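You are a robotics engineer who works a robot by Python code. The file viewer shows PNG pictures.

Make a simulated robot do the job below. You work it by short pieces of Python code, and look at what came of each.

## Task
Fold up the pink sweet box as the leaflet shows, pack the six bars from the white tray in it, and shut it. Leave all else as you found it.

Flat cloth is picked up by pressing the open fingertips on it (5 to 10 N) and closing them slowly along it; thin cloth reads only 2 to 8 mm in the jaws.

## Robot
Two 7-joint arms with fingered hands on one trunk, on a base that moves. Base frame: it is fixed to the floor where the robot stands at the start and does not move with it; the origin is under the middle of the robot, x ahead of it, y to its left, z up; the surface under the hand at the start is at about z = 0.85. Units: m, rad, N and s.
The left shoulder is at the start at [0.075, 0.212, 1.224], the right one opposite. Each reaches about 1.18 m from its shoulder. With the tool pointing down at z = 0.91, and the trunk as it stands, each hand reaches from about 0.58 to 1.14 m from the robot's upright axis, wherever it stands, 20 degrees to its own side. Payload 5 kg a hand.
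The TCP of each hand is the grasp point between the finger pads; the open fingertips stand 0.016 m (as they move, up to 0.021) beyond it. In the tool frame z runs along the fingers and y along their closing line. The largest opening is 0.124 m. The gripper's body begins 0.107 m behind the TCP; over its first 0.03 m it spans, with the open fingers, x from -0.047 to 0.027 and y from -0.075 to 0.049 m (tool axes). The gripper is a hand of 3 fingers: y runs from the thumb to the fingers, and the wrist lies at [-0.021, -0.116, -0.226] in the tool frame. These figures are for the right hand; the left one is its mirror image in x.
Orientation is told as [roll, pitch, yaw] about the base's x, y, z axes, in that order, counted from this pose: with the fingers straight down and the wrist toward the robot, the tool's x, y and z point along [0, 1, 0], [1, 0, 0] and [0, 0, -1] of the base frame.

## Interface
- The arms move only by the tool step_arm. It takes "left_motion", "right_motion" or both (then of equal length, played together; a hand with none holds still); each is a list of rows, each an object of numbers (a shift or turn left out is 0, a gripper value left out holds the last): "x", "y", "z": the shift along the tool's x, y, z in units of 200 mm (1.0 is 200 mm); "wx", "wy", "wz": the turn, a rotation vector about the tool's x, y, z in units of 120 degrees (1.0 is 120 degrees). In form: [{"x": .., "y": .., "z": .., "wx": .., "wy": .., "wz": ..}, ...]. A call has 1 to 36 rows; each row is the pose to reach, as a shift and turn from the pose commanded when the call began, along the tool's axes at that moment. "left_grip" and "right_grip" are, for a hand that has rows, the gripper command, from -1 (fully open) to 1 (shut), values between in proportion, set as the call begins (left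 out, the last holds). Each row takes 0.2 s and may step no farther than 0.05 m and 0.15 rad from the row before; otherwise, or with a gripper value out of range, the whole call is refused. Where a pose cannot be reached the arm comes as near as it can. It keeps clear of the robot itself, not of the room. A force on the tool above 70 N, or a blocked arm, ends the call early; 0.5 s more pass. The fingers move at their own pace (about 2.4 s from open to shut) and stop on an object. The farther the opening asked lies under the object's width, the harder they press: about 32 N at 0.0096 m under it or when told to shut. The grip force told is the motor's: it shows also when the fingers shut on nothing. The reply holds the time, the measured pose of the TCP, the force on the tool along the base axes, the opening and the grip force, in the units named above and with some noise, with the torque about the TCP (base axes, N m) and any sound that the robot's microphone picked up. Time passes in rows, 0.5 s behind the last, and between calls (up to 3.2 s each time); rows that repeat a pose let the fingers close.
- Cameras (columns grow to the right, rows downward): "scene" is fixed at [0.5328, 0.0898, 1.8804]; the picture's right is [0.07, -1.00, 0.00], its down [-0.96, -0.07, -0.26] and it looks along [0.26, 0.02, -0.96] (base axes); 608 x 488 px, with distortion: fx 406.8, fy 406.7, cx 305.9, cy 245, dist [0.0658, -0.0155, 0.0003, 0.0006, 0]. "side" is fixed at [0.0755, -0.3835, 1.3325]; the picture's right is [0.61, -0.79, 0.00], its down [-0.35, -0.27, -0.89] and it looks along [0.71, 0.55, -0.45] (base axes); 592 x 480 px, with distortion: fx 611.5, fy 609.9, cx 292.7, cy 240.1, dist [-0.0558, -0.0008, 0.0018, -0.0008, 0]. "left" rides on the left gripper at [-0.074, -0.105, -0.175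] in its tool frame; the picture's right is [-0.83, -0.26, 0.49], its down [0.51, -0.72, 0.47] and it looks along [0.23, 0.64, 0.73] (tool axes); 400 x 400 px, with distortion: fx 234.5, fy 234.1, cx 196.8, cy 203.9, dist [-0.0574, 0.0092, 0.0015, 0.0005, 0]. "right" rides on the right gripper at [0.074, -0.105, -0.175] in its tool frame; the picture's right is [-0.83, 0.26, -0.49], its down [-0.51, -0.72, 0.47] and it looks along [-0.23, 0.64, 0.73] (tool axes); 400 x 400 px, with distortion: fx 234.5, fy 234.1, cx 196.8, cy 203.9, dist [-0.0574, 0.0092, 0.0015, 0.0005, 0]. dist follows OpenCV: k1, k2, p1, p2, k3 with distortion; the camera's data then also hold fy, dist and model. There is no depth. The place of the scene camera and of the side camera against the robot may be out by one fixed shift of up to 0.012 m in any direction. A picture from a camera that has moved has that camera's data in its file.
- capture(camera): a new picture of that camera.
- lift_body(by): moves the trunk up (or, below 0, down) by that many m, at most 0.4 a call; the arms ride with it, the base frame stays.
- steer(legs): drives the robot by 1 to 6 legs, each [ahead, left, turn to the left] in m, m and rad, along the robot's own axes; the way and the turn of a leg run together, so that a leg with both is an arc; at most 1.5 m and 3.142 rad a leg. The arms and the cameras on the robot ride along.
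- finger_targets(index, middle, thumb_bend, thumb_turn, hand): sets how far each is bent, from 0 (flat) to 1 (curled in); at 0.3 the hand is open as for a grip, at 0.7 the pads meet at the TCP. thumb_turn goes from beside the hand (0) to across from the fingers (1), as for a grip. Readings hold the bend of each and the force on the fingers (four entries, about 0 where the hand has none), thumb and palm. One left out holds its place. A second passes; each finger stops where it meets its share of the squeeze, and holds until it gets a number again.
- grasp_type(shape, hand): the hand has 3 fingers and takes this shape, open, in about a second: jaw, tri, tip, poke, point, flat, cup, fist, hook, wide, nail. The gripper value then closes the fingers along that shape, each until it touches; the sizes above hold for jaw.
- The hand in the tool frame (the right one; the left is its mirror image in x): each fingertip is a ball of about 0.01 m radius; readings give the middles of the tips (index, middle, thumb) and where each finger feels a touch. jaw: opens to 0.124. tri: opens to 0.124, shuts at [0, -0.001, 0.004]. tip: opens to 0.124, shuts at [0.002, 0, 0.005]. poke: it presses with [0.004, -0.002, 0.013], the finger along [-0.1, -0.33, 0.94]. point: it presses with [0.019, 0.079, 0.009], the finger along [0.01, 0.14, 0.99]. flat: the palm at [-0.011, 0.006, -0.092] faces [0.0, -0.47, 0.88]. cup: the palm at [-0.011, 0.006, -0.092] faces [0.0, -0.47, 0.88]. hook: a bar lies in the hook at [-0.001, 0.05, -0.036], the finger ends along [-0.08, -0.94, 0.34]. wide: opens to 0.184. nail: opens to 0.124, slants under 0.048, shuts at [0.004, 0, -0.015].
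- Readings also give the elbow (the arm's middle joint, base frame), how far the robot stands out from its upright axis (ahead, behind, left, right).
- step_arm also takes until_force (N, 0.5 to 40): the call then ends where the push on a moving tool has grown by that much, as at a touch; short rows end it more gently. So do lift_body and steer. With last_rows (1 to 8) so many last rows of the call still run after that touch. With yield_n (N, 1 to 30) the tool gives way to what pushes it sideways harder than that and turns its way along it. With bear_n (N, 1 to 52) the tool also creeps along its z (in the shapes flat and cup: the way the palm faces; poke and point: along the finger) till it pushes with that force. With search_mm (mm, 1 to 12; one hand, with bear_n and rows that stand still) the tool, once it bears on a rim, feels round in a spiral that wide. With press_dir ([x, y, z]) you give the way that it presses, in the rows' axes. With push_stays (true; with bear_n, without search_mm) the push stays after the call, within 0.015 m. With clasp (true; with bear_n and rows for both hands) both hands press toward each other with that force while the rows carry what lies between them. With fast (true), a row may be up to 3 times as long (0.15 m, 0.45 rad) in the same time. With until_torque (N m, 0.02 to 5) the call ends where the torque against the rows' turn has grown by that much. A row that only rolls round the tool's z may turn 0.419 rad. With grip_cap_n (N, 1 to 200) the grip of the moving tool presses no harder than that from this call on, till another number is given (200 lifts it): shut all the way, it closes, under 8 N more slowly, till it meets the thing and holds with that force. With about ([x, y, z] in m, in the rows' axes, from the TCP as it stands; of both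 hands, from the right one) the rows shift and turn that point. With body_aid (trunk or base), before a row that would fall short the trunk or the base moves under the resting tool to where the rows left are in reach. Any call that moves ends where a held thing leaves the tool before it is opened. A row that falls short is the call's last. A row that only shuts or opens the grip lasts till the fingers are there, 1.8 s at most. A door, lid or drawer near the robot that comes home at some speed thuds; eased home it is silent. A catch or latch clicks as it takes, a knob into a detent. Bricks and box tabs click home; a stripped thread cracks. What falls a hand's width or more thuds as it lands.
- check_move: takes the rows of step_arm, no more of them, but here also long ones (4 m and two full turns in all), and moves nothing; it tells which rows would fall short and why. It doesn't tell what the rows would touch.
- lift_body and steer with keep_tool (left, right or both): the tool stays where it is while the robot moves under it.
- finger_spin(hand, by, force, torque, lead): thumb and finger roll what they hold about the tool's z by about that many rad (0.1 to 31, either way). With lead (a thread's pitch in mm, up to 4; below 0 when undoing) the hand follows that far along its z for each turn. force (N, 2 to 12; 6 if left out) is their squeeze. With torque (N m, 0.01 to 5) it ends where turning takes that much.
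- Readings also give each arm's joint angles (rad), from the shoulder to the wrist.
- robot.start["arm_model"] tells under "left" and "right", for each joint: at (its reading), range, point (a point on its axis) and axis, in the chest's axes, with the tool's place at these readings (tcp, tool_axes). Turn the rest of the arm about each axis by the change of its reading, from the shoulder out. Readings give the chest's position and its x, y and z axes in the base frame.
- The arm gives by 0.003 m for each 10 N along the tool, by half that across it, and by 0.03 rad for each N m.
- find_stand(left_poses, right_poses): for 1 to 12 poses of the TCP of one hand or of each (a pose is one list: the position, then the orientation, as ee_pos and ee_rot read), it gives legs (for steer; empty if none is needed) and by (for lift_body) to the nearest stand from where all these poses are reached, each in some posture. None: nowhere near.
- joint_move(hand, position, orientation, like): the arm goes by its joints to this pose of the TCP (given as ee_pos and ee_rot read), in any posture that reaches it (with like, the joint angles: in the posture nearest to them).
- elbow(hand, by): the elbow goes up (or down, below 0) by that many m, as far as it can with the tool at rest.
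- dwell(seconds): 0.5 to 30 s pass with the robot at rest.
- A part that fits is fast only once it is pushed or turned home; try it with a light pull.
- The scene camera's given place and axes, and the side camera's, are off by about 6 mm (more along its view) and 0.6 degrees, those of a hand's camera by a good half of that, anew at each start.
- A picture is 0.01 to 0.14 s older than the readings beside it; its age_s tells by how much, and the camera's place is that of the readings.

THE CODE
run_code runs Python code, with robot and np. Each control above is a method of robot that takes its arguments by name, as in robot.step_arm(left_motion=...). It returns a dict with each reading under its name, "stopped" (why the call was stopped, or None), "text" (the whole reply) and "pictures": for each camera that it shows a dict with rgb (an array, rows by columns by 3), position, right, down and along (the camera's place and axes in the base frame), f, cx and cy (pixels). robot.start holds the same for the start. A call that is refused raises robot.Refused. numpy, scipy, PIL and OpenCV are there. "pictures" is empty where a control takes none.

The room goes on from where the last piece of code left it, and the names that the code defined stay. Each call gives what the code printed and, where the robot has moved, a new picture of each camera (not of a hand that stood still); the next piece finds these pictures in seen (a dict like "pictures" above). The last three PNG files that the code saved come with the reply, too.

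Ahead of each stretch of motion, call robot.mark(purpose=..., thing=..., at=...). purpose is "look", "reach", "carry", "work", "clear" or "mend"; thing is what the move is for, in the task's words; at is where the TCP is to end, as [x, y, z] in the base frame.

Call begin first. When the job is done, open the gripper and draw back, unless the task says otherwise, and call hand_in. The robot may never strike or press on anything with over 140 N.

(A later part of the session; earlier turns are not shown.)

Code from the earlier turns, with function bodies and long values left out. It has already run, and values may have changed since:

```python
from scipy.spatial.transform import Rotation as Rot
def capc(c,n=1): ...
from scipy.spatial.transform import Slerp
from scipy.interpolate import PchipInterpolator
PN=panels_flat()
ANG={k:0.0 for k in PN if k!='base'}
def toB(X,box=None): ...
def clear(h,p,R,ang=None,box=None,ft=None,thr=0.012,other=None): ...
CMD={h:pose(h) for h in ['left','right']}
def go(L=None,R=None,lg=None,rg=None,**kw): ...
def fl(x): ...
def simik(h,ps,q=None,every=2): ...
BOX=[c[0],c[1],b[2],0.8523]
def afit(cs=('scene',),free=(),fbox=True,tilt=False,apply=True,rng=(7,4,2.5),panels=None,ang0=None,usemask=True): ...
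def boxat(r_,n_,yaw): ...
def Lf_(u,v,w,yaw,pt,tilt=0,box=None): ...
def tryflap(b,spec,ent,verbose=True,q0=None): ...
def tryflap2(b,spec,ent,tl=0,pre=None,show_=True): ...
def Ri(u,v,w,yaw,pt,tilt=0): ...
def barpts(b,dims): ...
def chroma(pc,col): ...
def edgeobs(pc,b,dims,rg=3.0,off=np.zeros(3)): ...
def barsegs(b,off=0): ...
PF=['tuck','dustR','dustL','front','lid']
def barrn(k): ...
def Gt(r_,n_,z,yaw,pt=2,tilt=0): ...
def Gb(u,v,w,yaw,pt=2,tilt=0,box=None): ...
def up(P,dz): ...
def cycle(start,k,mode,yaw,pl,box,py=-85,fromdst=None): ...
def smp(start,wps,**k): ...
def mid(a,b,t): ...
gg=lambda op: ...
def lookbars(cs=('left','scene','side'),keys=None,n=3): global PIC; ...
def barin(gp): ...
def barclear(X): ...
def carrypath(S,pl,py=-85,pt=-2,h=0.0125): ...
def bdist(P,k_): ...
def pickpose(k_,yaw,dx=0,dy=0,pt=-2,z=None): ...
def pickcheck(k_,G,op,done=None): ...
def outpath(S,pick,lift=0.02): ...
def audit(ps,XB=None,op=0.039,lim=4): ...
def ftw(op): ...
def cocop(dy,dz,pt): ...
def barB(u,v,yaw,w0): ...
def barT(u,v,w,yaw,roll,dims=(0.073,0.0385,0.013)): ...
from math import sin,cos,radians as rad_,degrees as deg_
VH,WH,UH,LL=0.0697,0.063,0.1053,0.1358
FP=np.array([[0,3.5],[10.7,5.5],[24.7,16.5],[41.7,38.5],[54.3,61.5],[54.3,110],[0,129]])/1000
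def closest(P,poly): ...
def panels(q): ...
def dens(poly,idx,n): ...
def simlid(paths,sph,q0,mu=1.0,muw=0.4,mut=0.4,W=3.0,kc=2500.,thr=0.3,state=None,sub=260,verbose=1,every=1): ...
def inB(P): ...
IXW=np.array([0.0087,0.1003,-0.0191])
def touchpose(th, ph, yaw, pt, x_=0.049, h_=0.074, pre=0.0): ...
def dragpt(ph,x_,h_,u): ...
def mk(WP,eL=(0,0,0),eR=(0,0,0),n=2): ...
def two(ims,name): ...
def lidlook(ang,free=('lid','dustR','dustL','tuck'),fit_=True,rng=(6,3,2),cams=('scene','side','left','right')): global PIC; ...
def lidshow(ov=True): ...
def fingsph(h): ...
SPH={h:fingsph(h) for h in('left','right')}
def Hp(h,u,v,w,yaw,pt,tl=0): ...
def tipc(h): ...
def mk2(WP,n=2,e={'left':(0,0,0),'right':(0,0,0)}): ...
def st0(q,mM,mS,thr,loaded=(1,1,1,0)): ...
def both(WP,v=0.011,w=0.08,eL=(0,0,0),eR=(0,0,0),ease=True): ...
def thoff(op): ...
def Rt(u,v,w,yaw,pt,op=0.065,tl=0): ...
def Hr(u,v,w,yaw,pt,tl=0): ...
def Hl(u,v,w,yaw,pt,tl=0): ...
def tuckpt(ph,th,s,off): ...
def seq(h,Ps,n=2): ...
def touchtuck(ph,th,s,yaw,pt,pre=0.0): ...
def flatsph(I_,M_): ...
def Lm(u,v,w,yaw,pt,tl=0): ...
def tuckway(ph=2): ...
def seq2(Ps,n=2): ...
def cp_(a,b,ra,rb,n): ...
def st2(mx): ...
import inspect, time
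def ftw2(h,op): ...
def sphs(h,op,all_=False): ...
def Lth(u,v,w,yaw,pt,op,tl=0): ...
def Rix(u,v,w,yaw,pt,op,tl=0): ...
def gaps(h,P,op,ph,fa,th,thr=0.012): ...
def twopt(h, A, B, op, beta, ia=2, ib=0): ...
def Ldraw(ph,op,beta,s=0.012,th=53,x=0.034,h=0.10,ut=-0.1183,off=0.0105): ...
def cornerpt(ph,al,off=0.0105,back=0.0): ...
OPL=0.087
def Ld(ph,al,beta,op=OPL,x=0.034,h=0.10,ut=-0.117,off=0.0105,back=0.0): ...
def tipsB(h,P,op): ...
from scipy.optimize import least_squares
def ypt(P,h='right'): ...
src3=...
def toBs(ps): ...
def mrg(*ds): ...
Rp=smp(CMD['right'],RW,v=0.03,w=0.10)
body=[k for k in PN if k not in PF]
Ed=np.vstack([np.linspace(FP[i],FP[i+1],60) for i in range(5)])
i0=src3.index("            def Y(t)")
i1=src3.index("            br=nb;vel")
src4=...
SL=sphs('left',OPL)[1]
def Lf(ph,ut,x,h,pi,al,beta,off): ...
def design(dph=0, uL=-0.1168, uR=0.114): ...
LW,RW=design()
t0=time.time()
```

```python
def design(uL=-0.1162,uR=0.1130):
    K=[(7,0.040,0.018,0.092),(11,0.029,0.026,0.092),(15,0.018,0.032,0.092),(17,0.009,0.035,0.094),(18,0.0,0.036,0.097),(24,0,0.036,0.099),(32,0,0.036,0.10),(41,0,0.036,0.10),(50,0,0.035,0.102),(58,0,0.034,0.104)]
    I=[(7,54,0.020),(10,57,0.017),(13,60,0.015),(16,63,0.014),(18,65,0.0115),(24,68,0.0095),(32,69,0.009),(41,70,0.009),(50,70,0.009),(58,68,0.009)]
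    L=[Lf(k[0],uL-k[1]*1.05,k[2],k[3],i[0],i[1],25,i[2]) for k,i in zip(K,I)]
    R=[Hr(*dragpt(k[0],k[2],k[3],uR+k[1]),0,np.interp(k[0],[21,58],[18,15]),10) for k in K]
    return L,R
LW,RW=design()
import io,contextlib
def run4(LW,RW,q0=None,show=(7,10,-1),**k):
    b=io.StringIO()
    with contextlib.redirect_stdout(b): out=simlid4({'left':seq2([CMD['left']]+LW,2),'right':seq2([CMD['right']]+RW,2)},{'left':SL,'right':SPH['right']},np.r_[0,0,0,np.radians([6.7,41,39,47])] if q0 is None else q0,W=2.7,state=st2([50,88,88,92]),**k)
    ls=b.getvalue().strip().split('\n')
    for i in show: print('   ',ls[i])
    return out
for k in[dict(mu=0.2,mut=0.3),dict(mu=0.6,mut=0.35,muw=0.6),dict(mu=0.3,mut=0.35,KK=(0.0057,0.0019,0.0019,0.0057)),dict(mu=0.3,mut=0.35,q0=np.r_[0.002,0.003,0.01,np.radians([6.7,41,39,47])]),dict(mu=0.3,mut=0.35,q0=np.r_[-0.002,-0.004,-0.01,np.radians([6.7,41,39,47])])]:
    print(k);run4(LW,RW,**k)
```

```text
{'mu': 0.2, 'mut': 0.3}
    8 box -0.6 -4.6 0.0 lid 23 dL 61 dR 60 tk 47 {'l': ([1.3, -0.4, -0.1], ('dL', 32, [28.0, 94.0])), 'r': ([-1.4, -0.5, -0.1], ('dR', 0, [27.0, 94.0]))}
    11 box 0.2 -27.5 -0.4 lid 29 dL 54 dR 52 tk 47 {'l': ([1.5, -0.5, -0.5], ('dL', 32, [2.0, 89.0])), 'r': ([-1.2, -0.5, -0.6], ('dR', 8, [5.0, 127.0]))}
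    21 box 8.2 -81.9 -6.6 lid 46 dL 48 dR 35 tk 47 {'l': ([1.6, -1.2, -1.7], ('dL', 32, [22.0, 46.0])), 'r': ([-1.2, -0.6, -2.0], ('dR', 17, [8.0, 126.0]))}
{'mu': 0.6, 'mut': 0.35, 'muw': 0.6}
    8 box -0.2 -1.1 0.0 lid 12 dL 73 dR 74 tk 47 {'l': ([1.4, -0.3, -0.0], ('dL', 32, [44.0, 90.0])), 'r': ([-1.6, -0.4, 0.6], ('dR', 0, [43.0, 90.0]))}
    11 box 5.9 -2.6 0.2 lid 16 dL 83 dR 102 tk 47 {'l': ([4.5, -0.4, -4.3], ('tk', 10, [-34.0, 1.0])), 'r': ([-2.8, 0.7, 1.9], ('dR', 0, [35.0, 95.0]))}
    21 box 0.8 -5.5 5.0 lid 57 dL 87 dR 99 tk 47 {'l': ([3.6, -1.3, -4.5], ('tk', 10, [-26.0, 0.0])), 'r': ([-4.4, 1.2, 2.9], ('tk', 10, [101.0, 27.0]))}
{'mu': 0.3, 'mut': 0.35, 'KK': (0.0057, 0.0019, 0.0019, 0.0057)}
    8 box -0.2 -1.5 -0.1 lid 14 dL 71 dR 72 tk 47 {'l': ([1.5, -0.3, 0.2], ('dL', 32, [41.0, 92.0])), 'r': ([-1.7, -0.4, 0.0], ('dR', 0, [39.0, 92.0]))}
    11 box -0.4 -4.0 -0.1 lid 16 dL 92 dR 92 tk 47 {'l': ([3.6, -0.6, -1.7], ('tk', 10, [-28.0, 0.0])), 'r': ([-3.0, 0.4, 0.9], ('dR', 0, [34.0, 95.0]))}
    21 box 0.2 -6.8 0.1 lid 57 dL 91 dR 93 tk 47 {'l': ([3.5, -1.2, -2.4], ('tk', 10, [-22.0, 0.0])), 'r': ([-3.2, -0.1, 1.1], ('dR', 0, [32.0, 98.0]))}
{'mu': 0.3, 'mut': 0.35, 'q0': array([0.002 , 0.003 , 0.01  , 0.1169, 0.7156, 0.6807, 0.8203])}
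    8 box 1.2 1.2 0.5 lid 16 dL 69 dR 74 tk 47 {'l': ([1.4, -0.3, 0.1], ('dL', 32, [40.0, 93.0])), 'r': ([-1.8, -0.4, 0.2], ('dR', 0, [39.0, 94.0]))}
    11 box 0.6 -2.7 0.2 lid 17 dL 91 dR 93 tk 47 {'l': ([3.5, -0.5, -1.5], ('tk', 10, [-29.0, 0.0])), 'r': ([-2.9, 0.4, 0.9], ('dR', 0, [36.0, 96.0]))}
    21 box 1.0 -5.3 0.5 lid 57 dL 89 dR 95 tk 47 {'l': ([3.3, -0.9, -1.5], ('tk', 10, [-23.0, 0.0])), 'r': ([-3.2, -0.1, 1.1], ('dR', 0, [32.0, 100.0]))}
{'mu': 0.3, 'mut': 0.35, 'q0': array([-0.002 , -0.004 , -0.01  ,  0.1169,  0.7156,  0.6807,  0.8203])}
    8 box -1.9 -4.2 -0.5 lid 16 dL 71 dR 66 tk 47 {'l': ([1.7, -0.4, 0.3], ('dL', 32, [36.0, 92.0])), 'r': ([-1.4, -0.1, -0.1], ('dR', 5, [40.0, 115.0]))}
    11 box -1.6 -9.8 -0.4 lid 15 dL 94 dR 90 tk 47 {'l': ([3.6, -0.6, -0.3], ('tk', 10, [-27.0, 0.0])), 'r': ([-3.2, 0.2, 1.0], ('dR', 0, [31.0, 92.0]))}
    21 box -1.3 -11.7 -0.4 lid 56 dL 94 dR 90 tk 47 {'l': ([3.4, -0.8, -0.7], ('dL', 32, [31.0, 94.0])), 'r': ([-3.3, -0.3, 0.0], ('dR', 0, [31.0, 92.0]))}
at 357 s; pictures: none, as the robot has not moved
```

```python
def design(uL=-0.1162,uR=0.1130,p0=18.5):
    K=[(p0,0.048,0.016,0.100),(p0,0.036,0.023,0.094),(p0,0.028,0.033,0.092),(p0,0.019,0.039,0.092),(p0,0.010,0.041,0.094),(p0,0.0,0.040,0.097),(25,0,0.039,0.099),(33,0,0.038,0.10),(41,0,0.038,0.10),(50,0,0.037,0.102),(58,0,0.036,0.104)]
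    I=[(16,62,0.0105),(17.5,63,0.010),(17.5,64,0.010),(17.5,65,0.010),(17.5,65,0.010),(18,65,0.010),(25,68,0.0095),(33,69,0.009),(41,70,0.009),(50,70,0.009),(58,68,0.009)]
    L=[Lf(k[0],uL-k[1]*1.03,k[2]-0.001,k[3],i[0],i[1],25,i[2]) for k,i in zip(K,I)]
    R=[Hr(*dragpt(k[0],k[2]-0.002*(k[1]>0.015),k[3],uR+k[1]),0,np.interp(k[0],[21,58],[18,15]),10) for k in K]
    return L,R
LW,RW=design()
for P,Q in zip(LW,RW): print(np.round(tipsB('left',P,OPL)*1000).astype(int).tolist(),ypt(P,'left'),np.round(toB(Q[0]+Q[1]@IXW)*1000))
for k in[dict(mu=0.3,mut=0.38),dict(mu=0.2,mut=0.3),dict(mu=0.6,mut=0.35,muw=0.6),dict(mu=0.3,mut=0.35,KK=(0.0057,0.0019,0.0019,0.0057)),dict(mu=0.3,mut=0.35,q0=np.r_[0.002,0.004,0.01,np.radians([6.7,41,39,47])]),dict(mu=0.3,mut=0.35,q0=np.r_[-0.002,-0.004,-0.01,np.radians([6.7,41,39,47])])]:
    print(k);run4(LW,RW,show=(4,8,12,-1),**k)
```

```text
[[-70, 37, 203], [-79, 58, 211], [-166, 24, 153]] [ 65.8  32.  -19.7] [161.  25. 153.]
[[-61, 33, 201], [-72, 54, 209], [-153, 19, 145]] [ 63.6  36.  -18.5] [149.  20. 145.]
[[-58, 33, 202], [-71, 53, 209], [-145, 10, 140]] [ 56.6  39.2 -17.5] [141.  11. 140.]
[[-52, 33, 202], [-67, 52, 209], [-136, 4, 138]] [ 52.2  40.5 -17.1] [132.   5. 139.]
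[[-43, 33, 202], [-58, 51, 209], [-127, 2, 139]] [ 50.9  39.7 -17.4] [123.   1. 139.]
[[-30, 32, 201], [-44, 51, 209], [-116, 2, 143]] [ 52.9  37.5 -18.1] [113.   1. 142.]
[[-27, 16, 195], [-40, 36, 203], [-116, -7, 137]] [ 57.9  37.2 -18.2] [113.  -7. 136.]
[[-26, -1, 185], [-37, 20, 193], [-116, -16, 127]] [ 62.7  37.4 -18.1] [113. -17. 126.]
[[-26, -16, 174], [-35, 5, 182], [-116, -24, 114]] [ 67.   38.2 -17.9] [113. -25. 114.]
[[-24, -31, 159], [-31, -9, 166], [-116, -32, 101]] [ 72.   36.9 -18.3] [113. -32. 100.]
[[-22, -42, 143], [-28, -19, 151], [-116, -37, 88]] [ 75.8  35.1 -18.8] [113. -38.  88.]
{'mu': 0.3, 'mut': 0.38}
    5 box -0.0 -0.0 0.0 lid 18 dL 41 dR 39 tk 48 {'l': ([-0.0, -0.1, -0.2], ('tk', 10, [-61.0, 0.0])), 'r': ([-0.1, -0.0, -0.0], ('dR', 4, [50.0, 112.0]))}
    9 box -0.1 -0.4 -0.0 lid 22 dL 63 dR 63 tk 48 {'l': ([1.2, -0.4, -0.0], ('dL', 32, [42.0, 94.0])), 'r': ([-1.4, -0.5, -0.0], ('dR', 0, [39.0, 94.0]))}
    13 box -0.8 -5.5 -0.5 lid 18 dL 93 dR 91 tk 48 {'l': ([2.8, -0.4, 0.3], ('dL', 32, [36.0, 95.0])), 'r': ([-2.9, -0.4, 0.3], ('dR', 0, [35.0, 94.0]))}
    23 box -0.3 -7.9 -0.4 lid 57 dL 92 dR 92 tk 48 {'l': ([3.3, -0.9, -1.4], ('dL', 32, [33.0, 97.0])), 'r': ([-3.1, -0.2, 0.9], ('dR', 0, [33.0, 96.0]))}
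{'mu': 0.2, 'mut': 0.3}
    5 box -0.0 -0.0 0.0 lid 18 dL 41 dR 39 tk 48 {'l': ([-0.0, -0.1, -0.2], ('tk', 10, [-61.0, 0.0])), 'r': ([-0.0, -0.1, -0.0], ('dR', 4, [50.0, 112.0]))}
    9 box -0.3 -2.7 -0.1 lid 25 dL 59 dR 58 tk 48 {'l': ([1.3, -0.4, -0.2], ('dL', 32, [38.0, 94.0])), 'r': ([-1.4, -0.5, -0.3], ('dR', 0, [35.0, 94.0]))}
    13 box 0.9 -28.8 -1.8 lid 30 dL 58 dR 52 tk 48 {'l': ([1.1, -0.6, -0.6], ('dL', 32, [4.0, 90.0])), 'r': ([-0.7, -0.5, -0.5], ('dR', 0, [0.0, 87.0]))}
    23 box 12.0 -81.7 -9.9 lid 46 dL 49 dR 34 tk 48 {'l': ([1.4, -1.1, -1.5], ('dL', 32, [30.0, 52.0])), 'r': ([-1.1, -0.5, -1.2], ('dR', 17, [6.0, 124.0]))}
{'mu': 0.6, 'mut': 0.35, 'muw': 0.6}
    5 box 0.0 -0.0 -0.0 lid 18 dL 41 dR 39 tk 48 {'l': ([0.1, -0.2, -0.3], ('tk', 10, [-61.0, 0.0])), 'r': ([-0.1, -0.0, -0.1], ('dR', 4, [50.0, 112.0]))}
    9 box 0.0 -0.1 -0.0 lid 20 dL 65 dR 65 tk 48 {'l': ([1.1, -0.2, 0.1], ('dL', 32, [45.0, 93.0])), 'r': ([-1.2, -0.3, -0.1], ('dR', 0, [42.0, 93.0]))}
    13 box 3.2 -4.3 -0.3 lid 17 dL 87 dR 97 tk 48 {'l': ([3.7, -0.8, -2.0], ('tk', 10, [-33.0, 0.0])), 'r': ([-2.7, 0.7, 1.8], ('dR', 0, [37.0, 95.0]))}
    23 box 1.6 -7.3 3.9 lid 56 dL 87 dR 99 tk 48 {'l': ([2.9, -1.2, -4.5], ('tk', 10, [-26.0, 0.0])), 'r': ([-3.8, 1.0, 2.8], ('dR', 4, [25.0, 120.0]))}
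{'mu': 0.3, 'mut': 0.35, 'KK': (0.0057, 0.0019, 0.0019, 0.0057)}
    5 box -0.0 -0.1 0.0 lid 18 dL 41 dR 39 tk 48 {'l': ([0.1, -0.3, -0.5], ('tk', 10, [-61.0, 0.0])), 'r': ([-0.1, -0.0, -0.1], ('dR', 4, [50.0, 112.0]))}
    9 box -0.1 -0.3 -0.0 lid 20 dL 65 dR 66 tk 48 {'l': ([1.0, -0.4, -0.0], ('dL', 32, [45.0, 93.0])), 'r': ([-1.2, -0.5, -0.2], ('dR', 0, [43.0, 93.0]))}
    13 box -0.3 -3.2 -0.5 lid 18 dL 92 dR 92 tk 48 {'l': ([3.2, -0.8, -0.9], ('tk', 10, [-30.0, 0.0])), 'r': ([-2.8, 0.3, 0.8], ('dR', 0, [37.0, 95.0]))}
    23 box 0.5 -5.8 -0.0 lid 57 dL 91 dR 93 tk 48 {'l': ([3.4, -1.2, -2.3], ('tk', 10, [-23.0, 0.0])), 'r': ([-3.1, -0.1, 1.0], ('dR', 0, [34.0, 99.0]))}
{'mu': 0.3, 'mut': 0.35, 'q0': array([0.002 , 0.004 , 0.01  , 0.1169, 0.7156, 0.6807, 0.8203])}
    5 box 2.0 3.9 0.6 lid 19 dL 41 dR 43 tk 48 {'l': ([-0.0, -0.1, -0.2], ('tk', 10, [-63.0, 0.0])), 'r': ([-0.2, -0.1, -0.1], ('dR', 0, [48.0, 96.0]))}
    9 box 1.6 3.2 0.5 lid 22 dL 62 dR 67 tk 48 {'l': ([1.1, -0.3, -0.0], ('dL', 32, [45.0, 95.0])), 'r': ([-1.5, -0.5, -0.2], ('dR', 0, [42.0, 96.0]))}
    13 box 0.5 -1.5 -0.3 lid 18 dL 91 dR 93 tk 48 {'l': ([2.8, -0.6, -0.2], ('tk', 10, [-30.0, 0.0])), 'r': ([-2.7, -0.1, 0.8], ('dR', 0, [38.0, 96.0]))}
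    23 box 1.0 -3.8 0.2 lid 58 dL 90 dR 94 tk 48 {'l': ([3.2, -0.9, -1.5], ('tk', 10, [-24.0, 0.0])), 'r': ([-3.0, -0.1, 1.0], ('dR', 0, [34.0, 101.0]))}
{'mu': 0.3, 'mut': 0.35, 'q0': array([-0.002 , -0.004 , -0.01  ,  0.1169,  0.7156,  0.6807,  0.8203])}
    5 box -2.0 -4.0 -0.6 lid 17 dL 41 dR 39 tk 48 {'l': ([0.1, -0.2, -0.3], ('tk', 10, [-60.0, 0.0])), 'r': ([0.0, 0.0, 0.0], None)}
    9 box -1.9 -4.4 -0.6 lid 22 dL 63 dR 57 tk 48 {'l': ([1.3, -0.4, 0.0], ('dL', 32, [39.0, 93.0])), 'r': ([-1.1, -0.4, -0.1], ('dR', 0, [37.0, 92.0]))}
    13 box -1.9 -9.7 -0.8 lid 17 dL 94 dR 89 tk 48 {'l': ([3.2, -0.4, 0.0], ('dL', 32, [33.0, 94.0])), 'r': ([-3.2, -0.3, 0.6], ('dR', 0, [31.0, 93.0]))}
    23 box -1.4 -12.4 -0.9 lid 56 dL 95 dR 89 tk 48 {'l': ([3.3, -0.7, -0.4], ('dL', 32, [32.0, 94.0])), 'r': ([-3.1, -0.4, -0.4], ('dR', 0, [32.0, 91.0]))}
at 357 s; pictures: none, as the robot has not moved
```

```python
def Lf2(ph,ut,x,pi,al,beta,off,ui):
    r=least_squares(lambda h:tipsB('left',Lf(ph,ut,x,h[0],pi,al,beta,off),OPL)[0,0]-ui,[0.098]);return Lf(ph,ut,x,r.x[0],pi,al,beta,off),r.x[0]
def design(uL=-0.1162,uR=0.1130,p0=17):
    K=[(p0,0.052,0.020,0.100),(p0,0.041,0.029,0.094),(p0,0.031,0.038,0.093),(p0,0.020,0.043,0.094),(p0,0.010,0.0445,0.095),(p0+0.5,0.0,0.044,0.097)]
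    I=[(15,62,0.0105),(16,63,0.0105),(16,64,0.011),(16,65,0.0115),(16.5,65,0.012),(17,65,0.0115)]
    L=[Lf(k[0],uL-k[1]*1.03,k[2]-0.001,k[3],i[0],i[1],25,i[2]) for k,i in zip(K,I)]
    R=[Hr(*dragpt(k[0],k[2]-0.003*(k[1]>0.015),k[3],uR+k[1]),0,18,10) for k in K]
    ui=tipsB('left',L[-1],OPL)[0,0]
    for ph,al,x in[(25,67,0.043),(33,68,0.042),(41,70,0.041),(50,72,0.040),(58,73,0.039)]:
        P,h=Lf2(ph,uL,x-0.001,ph,al,25,0.0095,ui);L.append(P);R.append(Hr(*dragpt(ph,x,max(h,0.098),uR),0,np.interp(ph,[21,58],[18,15]),10))
    return L,R
LW,RW=design()
for P,Q in zip(LW,RW): print(np.round(tipsB('left',P,OPL)*1000).astype(int).tolist(),ypt(P,'left'),np.round(toB(Q[0]+Q[1]@IXW)*1000))
for k in[dict(mu=0.35,mut=0.38),dict(mu=0.2,mut=0.3),dict(mu=0.6,mut=0.35,muw=0.6),dict(mu=0.9,mut=0.4,muw=0.5,KK=(0.0057,0.0019,0.0019,0.0057)),dict(mu=0.6,mut=0.35,q0=np.r_[0.002,0.004,0.01,np.radians([6.7,41,39,47])]),dict(mu=0.35,mut=0.35,q0=np.r_[-0.002,-0.004,-0.01,np.radians([6.7,41,39,47])])]:
    print(k);run4(LW,RW,show=(6,8,12,-1),**k)
```

```text
[[-75, 39, 203], [-85, 60, 212], [-170, 22, 153]] [ 63.4  32.4 -19.6] [165.  24. 154.]
[[-69, 37, 203], [-81, 57, 211], [-158, 15, 145]] [ 58.5  37.2 -18.2] [154.  17. 145.]
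[[-64, 37, 203], [-79, 56, 211], [-148, 7, 141]] [ 51.6  39.8 -17.4] [144.   9. 142.]
[[-56, 37, 204], [-72, 55, 211], [-137, 2, 141]] [ 47.7  40.5 -17.1] [133.   4. 141.]
[[-45, 36, 204], [-61, 54, 211], [-127, 0, 141]] [ 47.3  40.2 -17.2] [123.  -1. 141.]
[[-33, 35, 203], [-49, 52, 211], [-116, 0, 143]] [ 48.5  38.8 -17.7] [113.  -1. 142.]
[[-33, 16, 195], [-47, 35, 202], [-116, -7, 129]] [ 54.9  42.4 -16.5] [113. -11. 134.]
[[-33, -1, 186], [-45, 20, 192], [-116, -14, 117]] [ 60.9  44.1 -15.9] [113. -19. 122.]
[[-33, -16, 174], [-42, 6, 181], [-116, -19, 104]] [ 67.8  44.9 -15.6] [113. -26. 110.]
[[-33, -31, 159], [-39, -8, 166], [-116, -23, 90]] [ 75.9  44.6 -15.7] [113. -31.  95.]
[[-33, -43, 144], [-36, -19, 151], [-116, -24, 76]] [ 83.3  43.2 -16.2] [113. -34.  82.]
{'mu': 0.35, 'mut': 0.38}
    7 box -0.0 -0.1 -0.0 lid 18 dL 53 dR 52 tk 48 {'l': ([0.4, -0.2, -0.0], ('dL', 32, [54.0, 93.0])), 'r': ([-0.5, -0.2, -0.0], ('dR', 0, [50.0, 93.0]))}
    9 box -0.1 -0.3 -0.0 lid 18 dL 66 dR 66 tk 48 {'l': ([1.0, -0.3, 0.2], ('dL', 32, [49.0, 95.0])), 'r': ([-1.2, -0.4, 0.2], ('dR', 0, [46.0, 95.0]))}
    13 box -0.5 -2.8 -0.7 lid 16 dL 92 dR 92 tk 48 {'l': ([2.4, -0.4, 0.4], ('tk', 10, [-33.0, 0.0])), 'r': ([-2.5, -0.3, 0.2], ('dR', 0, [42.0, 95.0]))}
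    23 box -0.4 -2.4 -0.7 lid 58 dL 92 dR 91 tk 48 {'l': ([2.9, -0.3, -1.2], ('tk', 10, [-32.0, 0.0])), 'r': ([-2.6, 0.8, 0.5], ('dR', 0, [36.0, 95.0]))}
{'mu': 0.2, 'mut': 0.3}
    7 box -0.0 -0.1 -0.0 lid 19 dL 52 dR 51 tk 48 {'l': ([0.4, -0.2, -0.0], ('dL', 32, [53.0, 94.0])), 'r': ([-0.4, -0.3, -0.0], ('dR', 0, [49.0, 94.0]))}
    9 box -0.2 -1.5 -0.1 lid 23 dL 62 dR 61 tk 48 {'l': ([1.1, -0.4, -0.1], ('dL', 32, [43.0, 97.0])), 'r': ([-1.3, -0.4, -0.1], ('dR', 0, [39.0, 97.0]))}
    13 box -0.8 -5.6 -0.4 lid 21 dL 93 dR 91 tk 48 {'l': ([3.2, -0.4, 0.1], ('dL', 32, [32.0, 98.0])), 'r': ([-3.2, -0.3, 0.2], ('dR', 0, [32.0, 97.0]))}
    23 box -0.8 -5.4 -0.4 lid 58 dL 93 dR 91 tk 48 {'l': ([2.8, -0.4, -1.0], ('tk', 10, [-32.0, 0.0])), 'r': ([-2.7, 0.5, 0.2], ('dR', 0, [36.0, 92.0]))}
{'mu': 0.6, 'mut': 0.35, 'muw': 0.6}
    7 box 0.0 -0.0 -0.0 lid 17 dL 54 dR 53 tk 48 {'l': ([0.6, -0.0, -0.1], ('dL', 32, [54.0, 93.0])), 'r': ([-0.6, -0.1, -0.2], ('dR', 0, [51.0, 93.0]))}
    9 box -0.0 -0.1 -0.0 lid 16 dL 68 dR 68 tk 48 {'l': ([1.0, -0.2, 0.2], ('dL', 32, [52.0, 93.0])), 'r': ([-1.2, -0.3, 0.2], ('dR', 0, [49.0, 93.0]))}
    13 box 4.9 -1.7 -0.5 lid 16 dL 85 dR 99 tk 48 {'l': ([3.7, -0.6, -3.0], ('tk', 10, [-38.0, 1.0])), 'r': ([-2.3, 0.6, 1.5], ('dR', 0, [43.0, 95.0]))}
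    23 box 2.6 0.4 2.4 lid 58 dL 87 dR 99 tk 48 {'l': ([3.0, -1.3, -3.5], ('tk', 10, [-38.0, 0.0])), 'r': ([-3.6, 1.3, 2.5], ('dR', 4, [26.0, 119.0]))}
{'mu': 0.9, 'mut': 0.4, 'muw': 0.5, 'KK': (0.0057, 0.0019, 0.0019, 0.0057)}
    7 box 8.8 10.3 -7.5 lid 21 dL 41 dR 54 tk 50 {'l': ([0.2, -0.2, -0.6], ('tk', 10, [-76.0, 9.0])), 'r': ([-0.9, -0.2, -0.1], ('dR', 0, [35.0, 92.0]))}
    9 box 2.3 8.7 -8.5 lid 20 dL 41 dR 62 tk 49 {'l': ([0.1, -0.1, -0.2], ('tk', 10, [-61.0, 8.0])), 'r': ([-1.3, -0.1, -0.4], ('dR', 0, [34.0, 92.0]))}
    13 box -14.9 6.8 -10.4 lid 19 dL 41 dR 66 tk 48 {'l': ([1.0, -0.6, -1.3], ('tk', 10, [-23.0, 6.0])), 'r': ([-2.0, 0.3, 1.0], ('dR', 0, [32.0, 93.0]))}
    23 box -14.8 6.5 -10.5 lid 58 dL 27 dR 59 tk 49 {'l': ([2.6, -0.7, -4.0], ('tk', 10, [-9.0, 4.0])), 'r': ([-2.9, -0.9, -6.8], ('dR', 0, [40.0, 83.0]))}
{'mu': 0.6, 'mut': 0.35, 'q0': array([0.002 , 0.004 , 0.01  , 0.1169, 0.7156, 0.6807, 0.8203])}
    7 box 2.2 4.2 0.4 lid 18 dL 52 dR 57 tk 48 {'l': ([0.6, 0.1, -0.0], ('dL', 32, [54.0, 95.0])), 'r': ([-0.7, -0.2, -0.4], ('dR', 0, [52.0, 95.0]))}
    9 box 2.2 3.9 0.2 lid 17 dL 66 dR 71 tk 48 {'l': ([1.0, -0.1, 0.4], ('dL', 32, [54.0, 95.0])), 'r': ([-1.2, -0.4, -0.1], ('dR', 0, [50.0, 95.0]))}
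    13 box 5.6 2.1 -0.6 lid 17 dL 85 dR 99 tk 48 {'l': ([3.7, -0.5, -3.1], ('tk', 10, [-39.0, 3.0])), 'r': ([-2.2, 0.5, 1.5], ('dR', 0, [45.0, 97.0]))}
    23 box 2.5 5.2 2.7 lid 59 dL 87 dR 98 tk 48 {'l': ([2.1, -1.0, -3.1], ('tk', 10, [-38.0, 0.0])), 'r': ([-2.9, 0.4, 2.2], ('dR', 0, [42.0, 107.0]))}
{'mu': 0.35, 'mut': 0.35, 'q0': array([-0.002 , -0.004 , -0.01  ,  0.1169,  0.7156,  0.6807,  0.8203])}
    7 box -2.0 -4.1 -0.6 lid 17 dL 54 dR 48 tk 48 {'l': ([0.5, -0.2, 0.0], ('dL', 32, [52.0, 92.0])), 'r': ([-0.4, -0.1, -0.1], ('dR', 4, [52.0, 111.0]))}
    9 box -2.0 -4.2 -0.6 lid 19 dL 67 dR 61 tk 48 {'l': ([1.1, -0.3, 0.2], ('dL', 32, [45.0, 94.0])), 'r': ([-1.0, -0.3, 0.1], ('dR', 0, [43.0, 93.0]))}
    13 box -2.0 -6.6 -1.0 lid 16 dL 94 dR 90 tk 48 {'l': ([2.6, -0.4, 0.3], ('dL', 32, [40.0, 95.0])), 'r': ([-2.6, -0.3, 0.3], ('dR', 0, [38.0, 93.0]))}
    23 box -1.8 -6.1 -1.0 lid 57 dL 95 dR 89 tk 48 {'l': ([3.0, 0.1, -0.8], ('tk', 10, [-31.0, 0.0])), 'r': ([-2.6, 0.8, -0.3], ('dR', 0, [36.0, 91.0]))}
at 357 s; pictures: none, as the robot has not moved
```

```python
def design(uL=-0.1160,uR=0.1128,p0=17,H0=0.102):
    K=[(11,0.060,0.016,0.104),(p0,0.051,0.020,H0),(p0,0.041,0.029,H0),(p0,0.031,0.038,H0),(p0,0.020,0.042,H0),(p0,0.010,0.0435,H0),(p0,0.0,0.043,H0)]
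    I=[(7,52,0.0140),(15,60,0.0105),(16,62,0.0105),(16,63,0.011),(15.5,63,0.0135),(15,63,0.015),(15,63,0.014)]
    L=[Lf(k[0],uL-k[1]*1.03,k[2]-0.001,k[3],i[0],i[1],25,i[2]) for k,i in zip(K,I)]
    R=[Hr(*dragpt(k[0],k[2]-0.003*(k[1]>0.015),k[3]-0.003,uR+k[1]),0,18,10) for k in K]
    ui=tipsB('left',L[-1],OPL)[0,0]+0.001
    for ph,al,x in[(23,66,0.043),(31,69,0.043),(39,72,0.043),(47,75,0.043),(55,78,0.043)]:
        P,h=Lf2(ph,uL,x-0.001,ph,al,25,0.0095,ui);L.append(P);R.append(Hr(*dragpt(ph,x,H0-0.003,uR),0,np.interp(ph,[21,58],[18,15]),10))
    return L,R
LW,RW=design()
for P,Q in zip(LW,RW): print(np.round(tipsB('left',P,OPL)*1000).astype(int).tolist(),ypt(P,'left'),np.round(toB(Q[0]+Q[1]@IXW)*1000))
for k in[dict(mu=0.35,mut=0.38),dict(mu=0.2,mut=0.3),dict(mu=0.6,mut=0.35,muw=0.6),dict(mu=0.9,mut=0.4,muw=0.5,KK=(0.0057,0.0019,0.0019,0.0057)),dict(mu=0.6,mut=0.35,q0=np.r_[0.002,0.004,0.01,np.radians([6.7,41,39,47])]),dict(mu=0.35,mut=0.35,q0=np.r_[-0.002,-0.004,-0.01,np.radians([6.7,41,39,47])])]:
    print(k);run4(LW,RW,show=(8,10,14,-1),**k)
```

```text
[[-83, 62, 209], [-95, 82, 217], [-178, 35, 162]] [ 58.7  30.1 -20.2] [173.  38. 160.]
[[-73, 40, 203], [-83, 61, 212], [-169, 22, 155]] [ 63.4  31.1 -19.9] [164.  24. 153.]
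[[-65, 37, 203], [-77, 57, 211], [-158, 13, 152]] [ 59.1  32.4 -19.6] [154.  16. 150.]
[[-59, 37, 203], [-73, 56, 211], [-148, 4, 150]] [ 52.7  34.4 -19. ] [144.   7. 147.]
[[-53, 40, 206], [-69, 57, 214], [-137, 1, 149]] [ 47.4  36.7 -18.3] [133.   3. 146.]
[[-46, 41, 208], [-62, 58, 215], [-126, -1, 148]] [ 44.3  38.  -17.9] [123.  -1. 145.]
[[-34, 41, 207], [-50, 58, 214], [-116, 0, 148]] [ 45.4  37.3 -18.1] [113.  -0. 145.]
[[-33, 21, 197], [-47, 40, 204], [-116, -5, 131]] [ 53.7  41.9 -16.7] [113.  -9. 137.]
[[-33, 3, 188], [-45, 23, 195], [-116, -14, 120]] [ 58.8  43.7 -16.1] [113. -18. 126.]
[[-33, -13, 178], [-43, 9, 184], [-116, -21, 108]] [ 64.6  44.7 -15.7] [113. -26. 113.]
[[-33, -27, 165], [-41, -5, 171], [-116, -26, 95]] [ 70.8  45.  -15.6] [113. -32.  99.]
[[-33, -40, 150], [-38, -16, 157], [-116, -29, 81]] [ 77.3  44.5 -15.8] [113. -36.  85.]
{'mu': 0.35, 'mut': 0.38}
    9 box -0.0 -0.1 -0.0 lid 18 dL 53 dR 53 tk 47 {'l': ([0.4, -0.2, 0.0], ('dL', 32, [54.0, 102.0])), 'r': ([-0.5, -0.3, 0.1], ('dR', 0, [50.0, 99.0]))}
    11 box -0.0 -0.1 0.0 lid 19 dL 65 dR 65 tk 47 {'l': ([1.1, -0.1, -0.1], ('dL', 32, [47.0, 103.0])), 'r': ([-1.3, -0.2, -0.0], ('dR', 0, [44.0, 100.0]))}
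    15 box -0.0 0.0 -0.2 lid 18 dL 92 dR 93 tk 47 {'l': ([2.5, 0.7, -0.5], ('dL', 32, [40.0, 103.0])), 'r': ([-2.6, 0.2, -0.9], ('dR', 0, [40.0, 100.0]))}
    25 box 0.0 -0.1 -0.2 lid 56 dL 92 dR 93 tk 47 {'l': ([2.5, 0.3, -0.8], ('tk', 10, [-33.0, 0.0])), 'r': ([-2.4, -0.1, -0.6], ('dR', 0, [41.0, 99.0]))}
{'mu': 0.2, 'mut': 0.3}
    9 box -0.0 -0.1 -0.0 lid 19 dL 51 dR 51 tk 47 {'l': ([0.3, -0.2, -0.0], ('dL', 32, [52.0, 103.0])), 'r': ([-0.4, -0.3, -0.0], ('dR', 0, [48.0, 100.0]))}
    11 box -0.2 -1.1 -0.0 lid 23 dL 60 dR 59 tk 47 {'l': ([1.1, -0.4, -0.1], ('dL', 32, [40.0, 106.0])), 'r': ([-1.3, -0.4, -0.1], ('dR', 0, [37.0, 102.0]))}
    15 box -0.8 -6.5 -0.2 lid 25 dL 93 dR 91 tk 47 {'l': ([4.9, 0.3, -0.9], ('dL', 32, [22.0, 104.0])), 'r': ([-4.6, 0.5, -0.8], ('dR', 0, [23.0, 101.0]))}
    25 box -0.8 -6.8 -0.2 lid 54 dL 93 dR 91 tk 47 {'l': ([2.5, -0.4, -0.7], ('tk', 10, [-32.0, 0.0])), 'r': ([-2.6, -0.1, -0.3], ('dR', 0, [40.0, 93.0]))}
{'mu': 0.6, 'mut': 0.35, 'muw': 0.6}
    9 box 0.0 -0.0 -0.0 lid 16 dL 55 dR 54 tk 47 {'l': ([0.6, -0.0, -0.0], ('dL', 32, [54.0, 102.0])), 'r': ([-0.6, -0.2, -0.1], ('dR', 0, [52.0, 99.0]))}
    11 box -0.0 0.1 0.0 lid 16 dL 68 dR 68 tk 47 {'l': ([1.1, 0.1, -0.3], ('dL', 32, [52.0, 101.0])), 'r': ([-1.3, 0.2, -0.3], ('dR', 0, [48.0, 98.0]))}
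    15 box 0.0 0.5 -0.4 lid 15 dL 92 dR 93 tk 47 {'l': ([2.2, 0.8, -0.2], ('dL', 32, [46.0, 101.0])), 'r': ([-2.3, 0.2, -1.3], ('dR', 0, [45.0, 98.0]))}
    25 box 0.5 1.2 -0.4 lid 56 dL 91 dR 93 tk 47 {'l': ([2.5, -0.2, -1.5], ('tk', 10, [-33.0, 0.0])), 'r': ([-2.3, 0.5, 0.9], ('dR', 0, [42.0, 100.0]))}
{'mu': 0.9, 'mut': 0.4, 'muw': 0.5, 'KK': (0.0057, 0.0019, 0.0019, 0.0057)}
    9 box 0.0 -0.1 -0.0 lid 16 dL 55 dR 54 tk 47 {'l': ([0.6, -0.0, -0.2], ('dL', 32, [54.0, 102.0])), 'r': ([-0.5, -0.3, -0.3], ('dR', 0, [52.0, 98.0]))}
    11 box -0.0 0.1 0.0 lid 15 dL 68 dR 68 tk 47 {'l': ([1.2, 0.3, -0.6], ('dL', 32, [52.0, 101.0])), 'r': ([-1.3, 0.3, -0.8], ('dR', 0, [49.0, 98.0]))}
    15 box 0.1 1.0 -0.7 lid 15 dL 92 dR 93 tk 47 {'l': ([2.1, 1.1, -0.0], ('dL', 32, [48.0, 101.0])), 'r': ([-2.2, 0.1, -2.0], ('dR', 0, [46.0, 97.0]))}
    25 box 1.1 1.6 -0.4 lid 56 dL 91 dR 94 tk 47 {'l': ([3.0, -1.4, -2.5], ('tk', 10, [-34.0, 0.0])), 'r': ([-2.3, 0.9, 1.9], ('dR', 0, [42.0, 100.0]))}
{'mu': 0.6, 'mut': 0.35, 'q0': array([0.002 , 0.004 , 0.01  , 0.1169, 0.7156, 0.6807, 0.8203])}
    9 box 2.0 3.8 0.5 lid 17 dL 53 dR 58 tk 47 {'l': ([0.7, 0.0, 0.2], ('dL', 32, [54.0, 103.0])), 'r': ([-0.6, -0.4, -0.3], ('dR', 0, [53.0, 101.0]))}
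    11 box 2.0 4.0 0.5 lid 17 dL 66 dR 71 tk 47 {'l': ([1.1, 0.1, -0.1], ('dL', 32, [54.0, 103.0])), 'r': ([-1.4, 0.2, -0.5], ('dR', 0, [50.0, 100.0]))}
    15 box 1.9 4.3 -0.1 lid 17 dL 89 dR 95 tk 47 {'l': ([2.0, 0.7, 0.2], ('dL', 32, [47.0, 103.0])), 'r': ([-2.2, -0.0, -1.2], ('dR', 0, [47.0, 100.0]))}
    25 box 2.0 4.2 -0.0 lid 56 dL 89 dR 95 tk 47 {'l': ([2.2, -0.4, -1.9], ('tk', 10, [-35.0, 0.0])), 'r': ([-2.2, -0.0, 1.4], ('dR', 0, [43.0, 103.0]))}
{'mu': 0.35, 'mut': 0.35, 'q0': array([-0.002 , -0.004 , -0.01  ,  0.1169,  0.7156,  0.6807,  0.8203])}
    9 box -2.0 -4.1 -0.6 lid 17 dL 54 dR 48 tk 47 {'l': ([0.5, -0.1, -0.1], ('dL', 31, [54.0, 110.0])), 'r': ([-0.4, -0.2, 0.0], ('dR', 0, [49.0, 97.0]))}
    11 box -2.0 -4.1 -0.6 lid 19 dL 66 dR 60 tk 47 {'l': ([1.2, -0.2, 0.0], ('dL', 32, [44.0, 102.0])), 'r': ([-1.1, -0.3, -0.0], ('dR', 0, [42.0, 98.0]))}
    15 box -2.0 -3.9 -0.6 lid 17 dL 95 dR 90 tk 47 {'l': ([2.7, 0.5, -0.8], ('dL', 32, [38.0, 102.0])), 'r': ([-2.7, 0.5, -0.8], ('dR', 0, [37.0, 98.0]))}
    25 box -1.9 -4.1 -0.7 lid 55 dL 95 dR 90 tk 47 {'l': ([2.7, 0.3, -0.7], ('tk', 10, [-31.0, 0.0])), 'r': ([-2.3, -0.2, -0.6], ('dR', 0, [40.0, 95.0]))}
at 357 s; pictures: none, as the robot has not moved
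```

```python
def timed(start,W,ns):
    Ps=np.array([start[0]]+[a[0] for a in W]);ts=np.r_[0,np.cumsum(ns)].astype(float);fr=Slerp(ts,Rot.from_matrix([start[1]]+[a[1] for a in W]))
    fp=PchipInterpolator(ts,Ps) if len(W)>1 else (lambda t:Ps[0]+np.outer(t/ts[-1],Ps[1]-Ps[0]))
    t=np.arange(1,int(round(ts[-1]))+1).astype(float);t[-1]=ts[-1]
    return list(zip(fp(t),fr(t).as_matrix()))
BOX[:]=boxat(-0.1041,0.6850,9.05);LW,RW=design()
ns=[3,3,2,2,3];Lp=timed(CMD['left'],LW[:5],ns);Rp=timed(CMD['right'],RW[:5],ns)
for P in Lp[:4]: print(gaps('left',P,OPL,6.7,41,47,0.008))
simik('left',Lp+LW[5:],every=6);simik('right',Rp+RW[5:],every=6)
print([clear('right',*P,ang={**ANG,'lid':ph,'dustR':92,'dustL':92},thr=0.008) for P,ph in zip(RW[6:],(17,23,31,39,47,55))])
print([gaps('left',P,OPL,ph,92,47,0.006) for P,ph in zip(LW[6:],(17,23,31,39,47,55))])
robot.mark(purpose='work',thing='dust flaps of the pink sweet box',at=fl(LW[6][0]))
r=go(Lp,Rp)
def lk(ang,free=('lid','dustR','dustL'),fbox=False,rng=(6,4,2),cams=('scene','side','left','right')):
    global PIC
    ANG.update(ang);PIC={c:capc(c,3) for c in('scene','side','left','right')}
    if free: afit(cams,free=free,fbox=fbox,rng=rng,panels=['lid','dustR','dustL','front','tuck'],usemask=False)
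    lidshow()
lk({'lid':17,'dustL':66,'dustR':66,'tuck':47})
```

```text
{'index-tk': (5.9, [-90, 13])}
{'index-lid': (5.6, [-87, 136]), 'index-tk': (5.0, [-87, 5])}
{'index-lid': (2.4, [-83, 136]), 'index-tk': (2.4, [-83, 0])}
{'index-lid': (-2.2, [-80, 136]), 'index-tk': (-2.7, [-80, 3])}
0 [ 1.38  0.8  -1.46  1.93  0.3  -0.47  0.67] 0.0 el -0.78 0.32 1.22 {}
6 [ 1.4   0.78 -1.5   1.91  0.33 -0.42  0.62] 0.0 el -0.77 0.33 1.22 {}
12 [ 1.17  0.69 -1.29  1.97  0.03 -0.7   0.81] 0.0 el -0.73 0.31 1.14 {}
18 [ 1.15  0.74 -1.38  1.82 -0.03 -0.02  0.82] 0.0 el -0.75 0.29 1.14 {}
19 [ 1.22  0.74 -1.47  1.76 -0.02  0.12  0.83] 0.0 el -0.75 0.31 1.16 {}
0 [ 0.39  0.35  0.16  1.94  0.64 -1.21 -0.05] 0.0 el 0.14 0.10 0.92 {}
6 [ 0.35  0.33  0.16  1.98  0.61 -1.2  -0.04] 0.0001 el 0.13 0.08 0.92 {}
12 [ 0.31  0.31  0.14  2.04  0.57 -1.21 -0.02] 0.0 el 0.12 0.06 0.91 {}
18 [ 0.2   0.28  0.14  2.08  0.55 -1.17 -0.03] 0.0002 el 0.11 0.02 0.90 {}
19 [ 0.18  0.28  0.13  2.07  0.56 -1.16 -0.04] 0.0002 el 0.11 0.01 0.90 {}
[{'index-dustR': -2.5}, {'index-dustR': -2.5}, {'index-dustR': -2.6}, {'index-dustR': -2.6}, {'index-tuck': 6.5, 'index-dustR': -2.6}, {'index-tuck': 4.3, 'index-dustR': -2.6}]
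[{'thumb-dL': (-0.8, [42, 102])}, {'index-lid': (-1.7, [-33, 136]), 'thumb-dL': (-0.8, [42, 92]), 'index-tk': (-1.7, [-33, 0])}, {'index-lid': (-1.6, [-33, 136]), 'thumb-dL': (-0.8, [42, 92]), 'index-tk': (-1.6, [-33, 0])}, {'index-lid': (-1.7, [-33, 136]), 'thumb-dL': (-0.8, [42, 92]), 'index-tk': (-1.7, [-33, 0])}, {'index-lid': (-1.7, [-33, 136]), 'thumb-dL': (-0.8, [42, 91]), 'index-tk': (-1.7, [-33, 0])}, {'index-lid': (-1.6, [-33, 136]), 'thumb-dL': (-0.8, [42, 91]), 'index-tk': (-1.6, [-33, 0]), 'thumb-box': (4.4,)}]
t 359.6 stopped: None
  * left_touch: [-, -, [-0.0091, -0.0497, 0.0039]]
  * right_touch: [[0.018, 0.0959, -0.0316], -, -]
  * left joints allow a turn about the tool's z of: [1.222, -2.793]
  * right joints allow a turn about the tool's z of: [2.269, -3.665]
  left tipsB [[-53, 38, 205], [-69, 56, 213], [-137, 0, 149]] F [0.2, 0.2, 0.2] ff [0.0, 0.1, 0.1, 0.0, 0.5, 0.0] op 0.0857 err [-0.8 -0.2  0.1] elbow rnz -0.74 0.31 1.14
  right tipsB [[133, 7, 148], [157, 6, 141], [130, -188, 82]] F [-0.6, -1.0, 0.2] ff [1.1, 0.0, 0.0, 0.0, 0.0, 0.0] op 0.1824 err [ 1.7  0.1 -0. ] elbow rnz 0.11 0.06 0.91
box r -0.1041 n 0.6850 yaw 9.1 [0.8523] {'lid': 12.6, 'dustR': 62.2, 'dustL': 64.6} n 334 med res 1.13 {'sc.lid': 21, 'sc.dustR': 33, 'si.lid': 6, 'si.dustR': 3, 'si.dustL': 18, 'le.lid': 5, 'le.dustR': 19, 'le.dustL': 9, 'ri.lid': 2, 'ri.dustR': 17, 'ri.dustL': 8}
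at 360 s; pictures: scene, right, left, side, a.png, b.png, c.png
```

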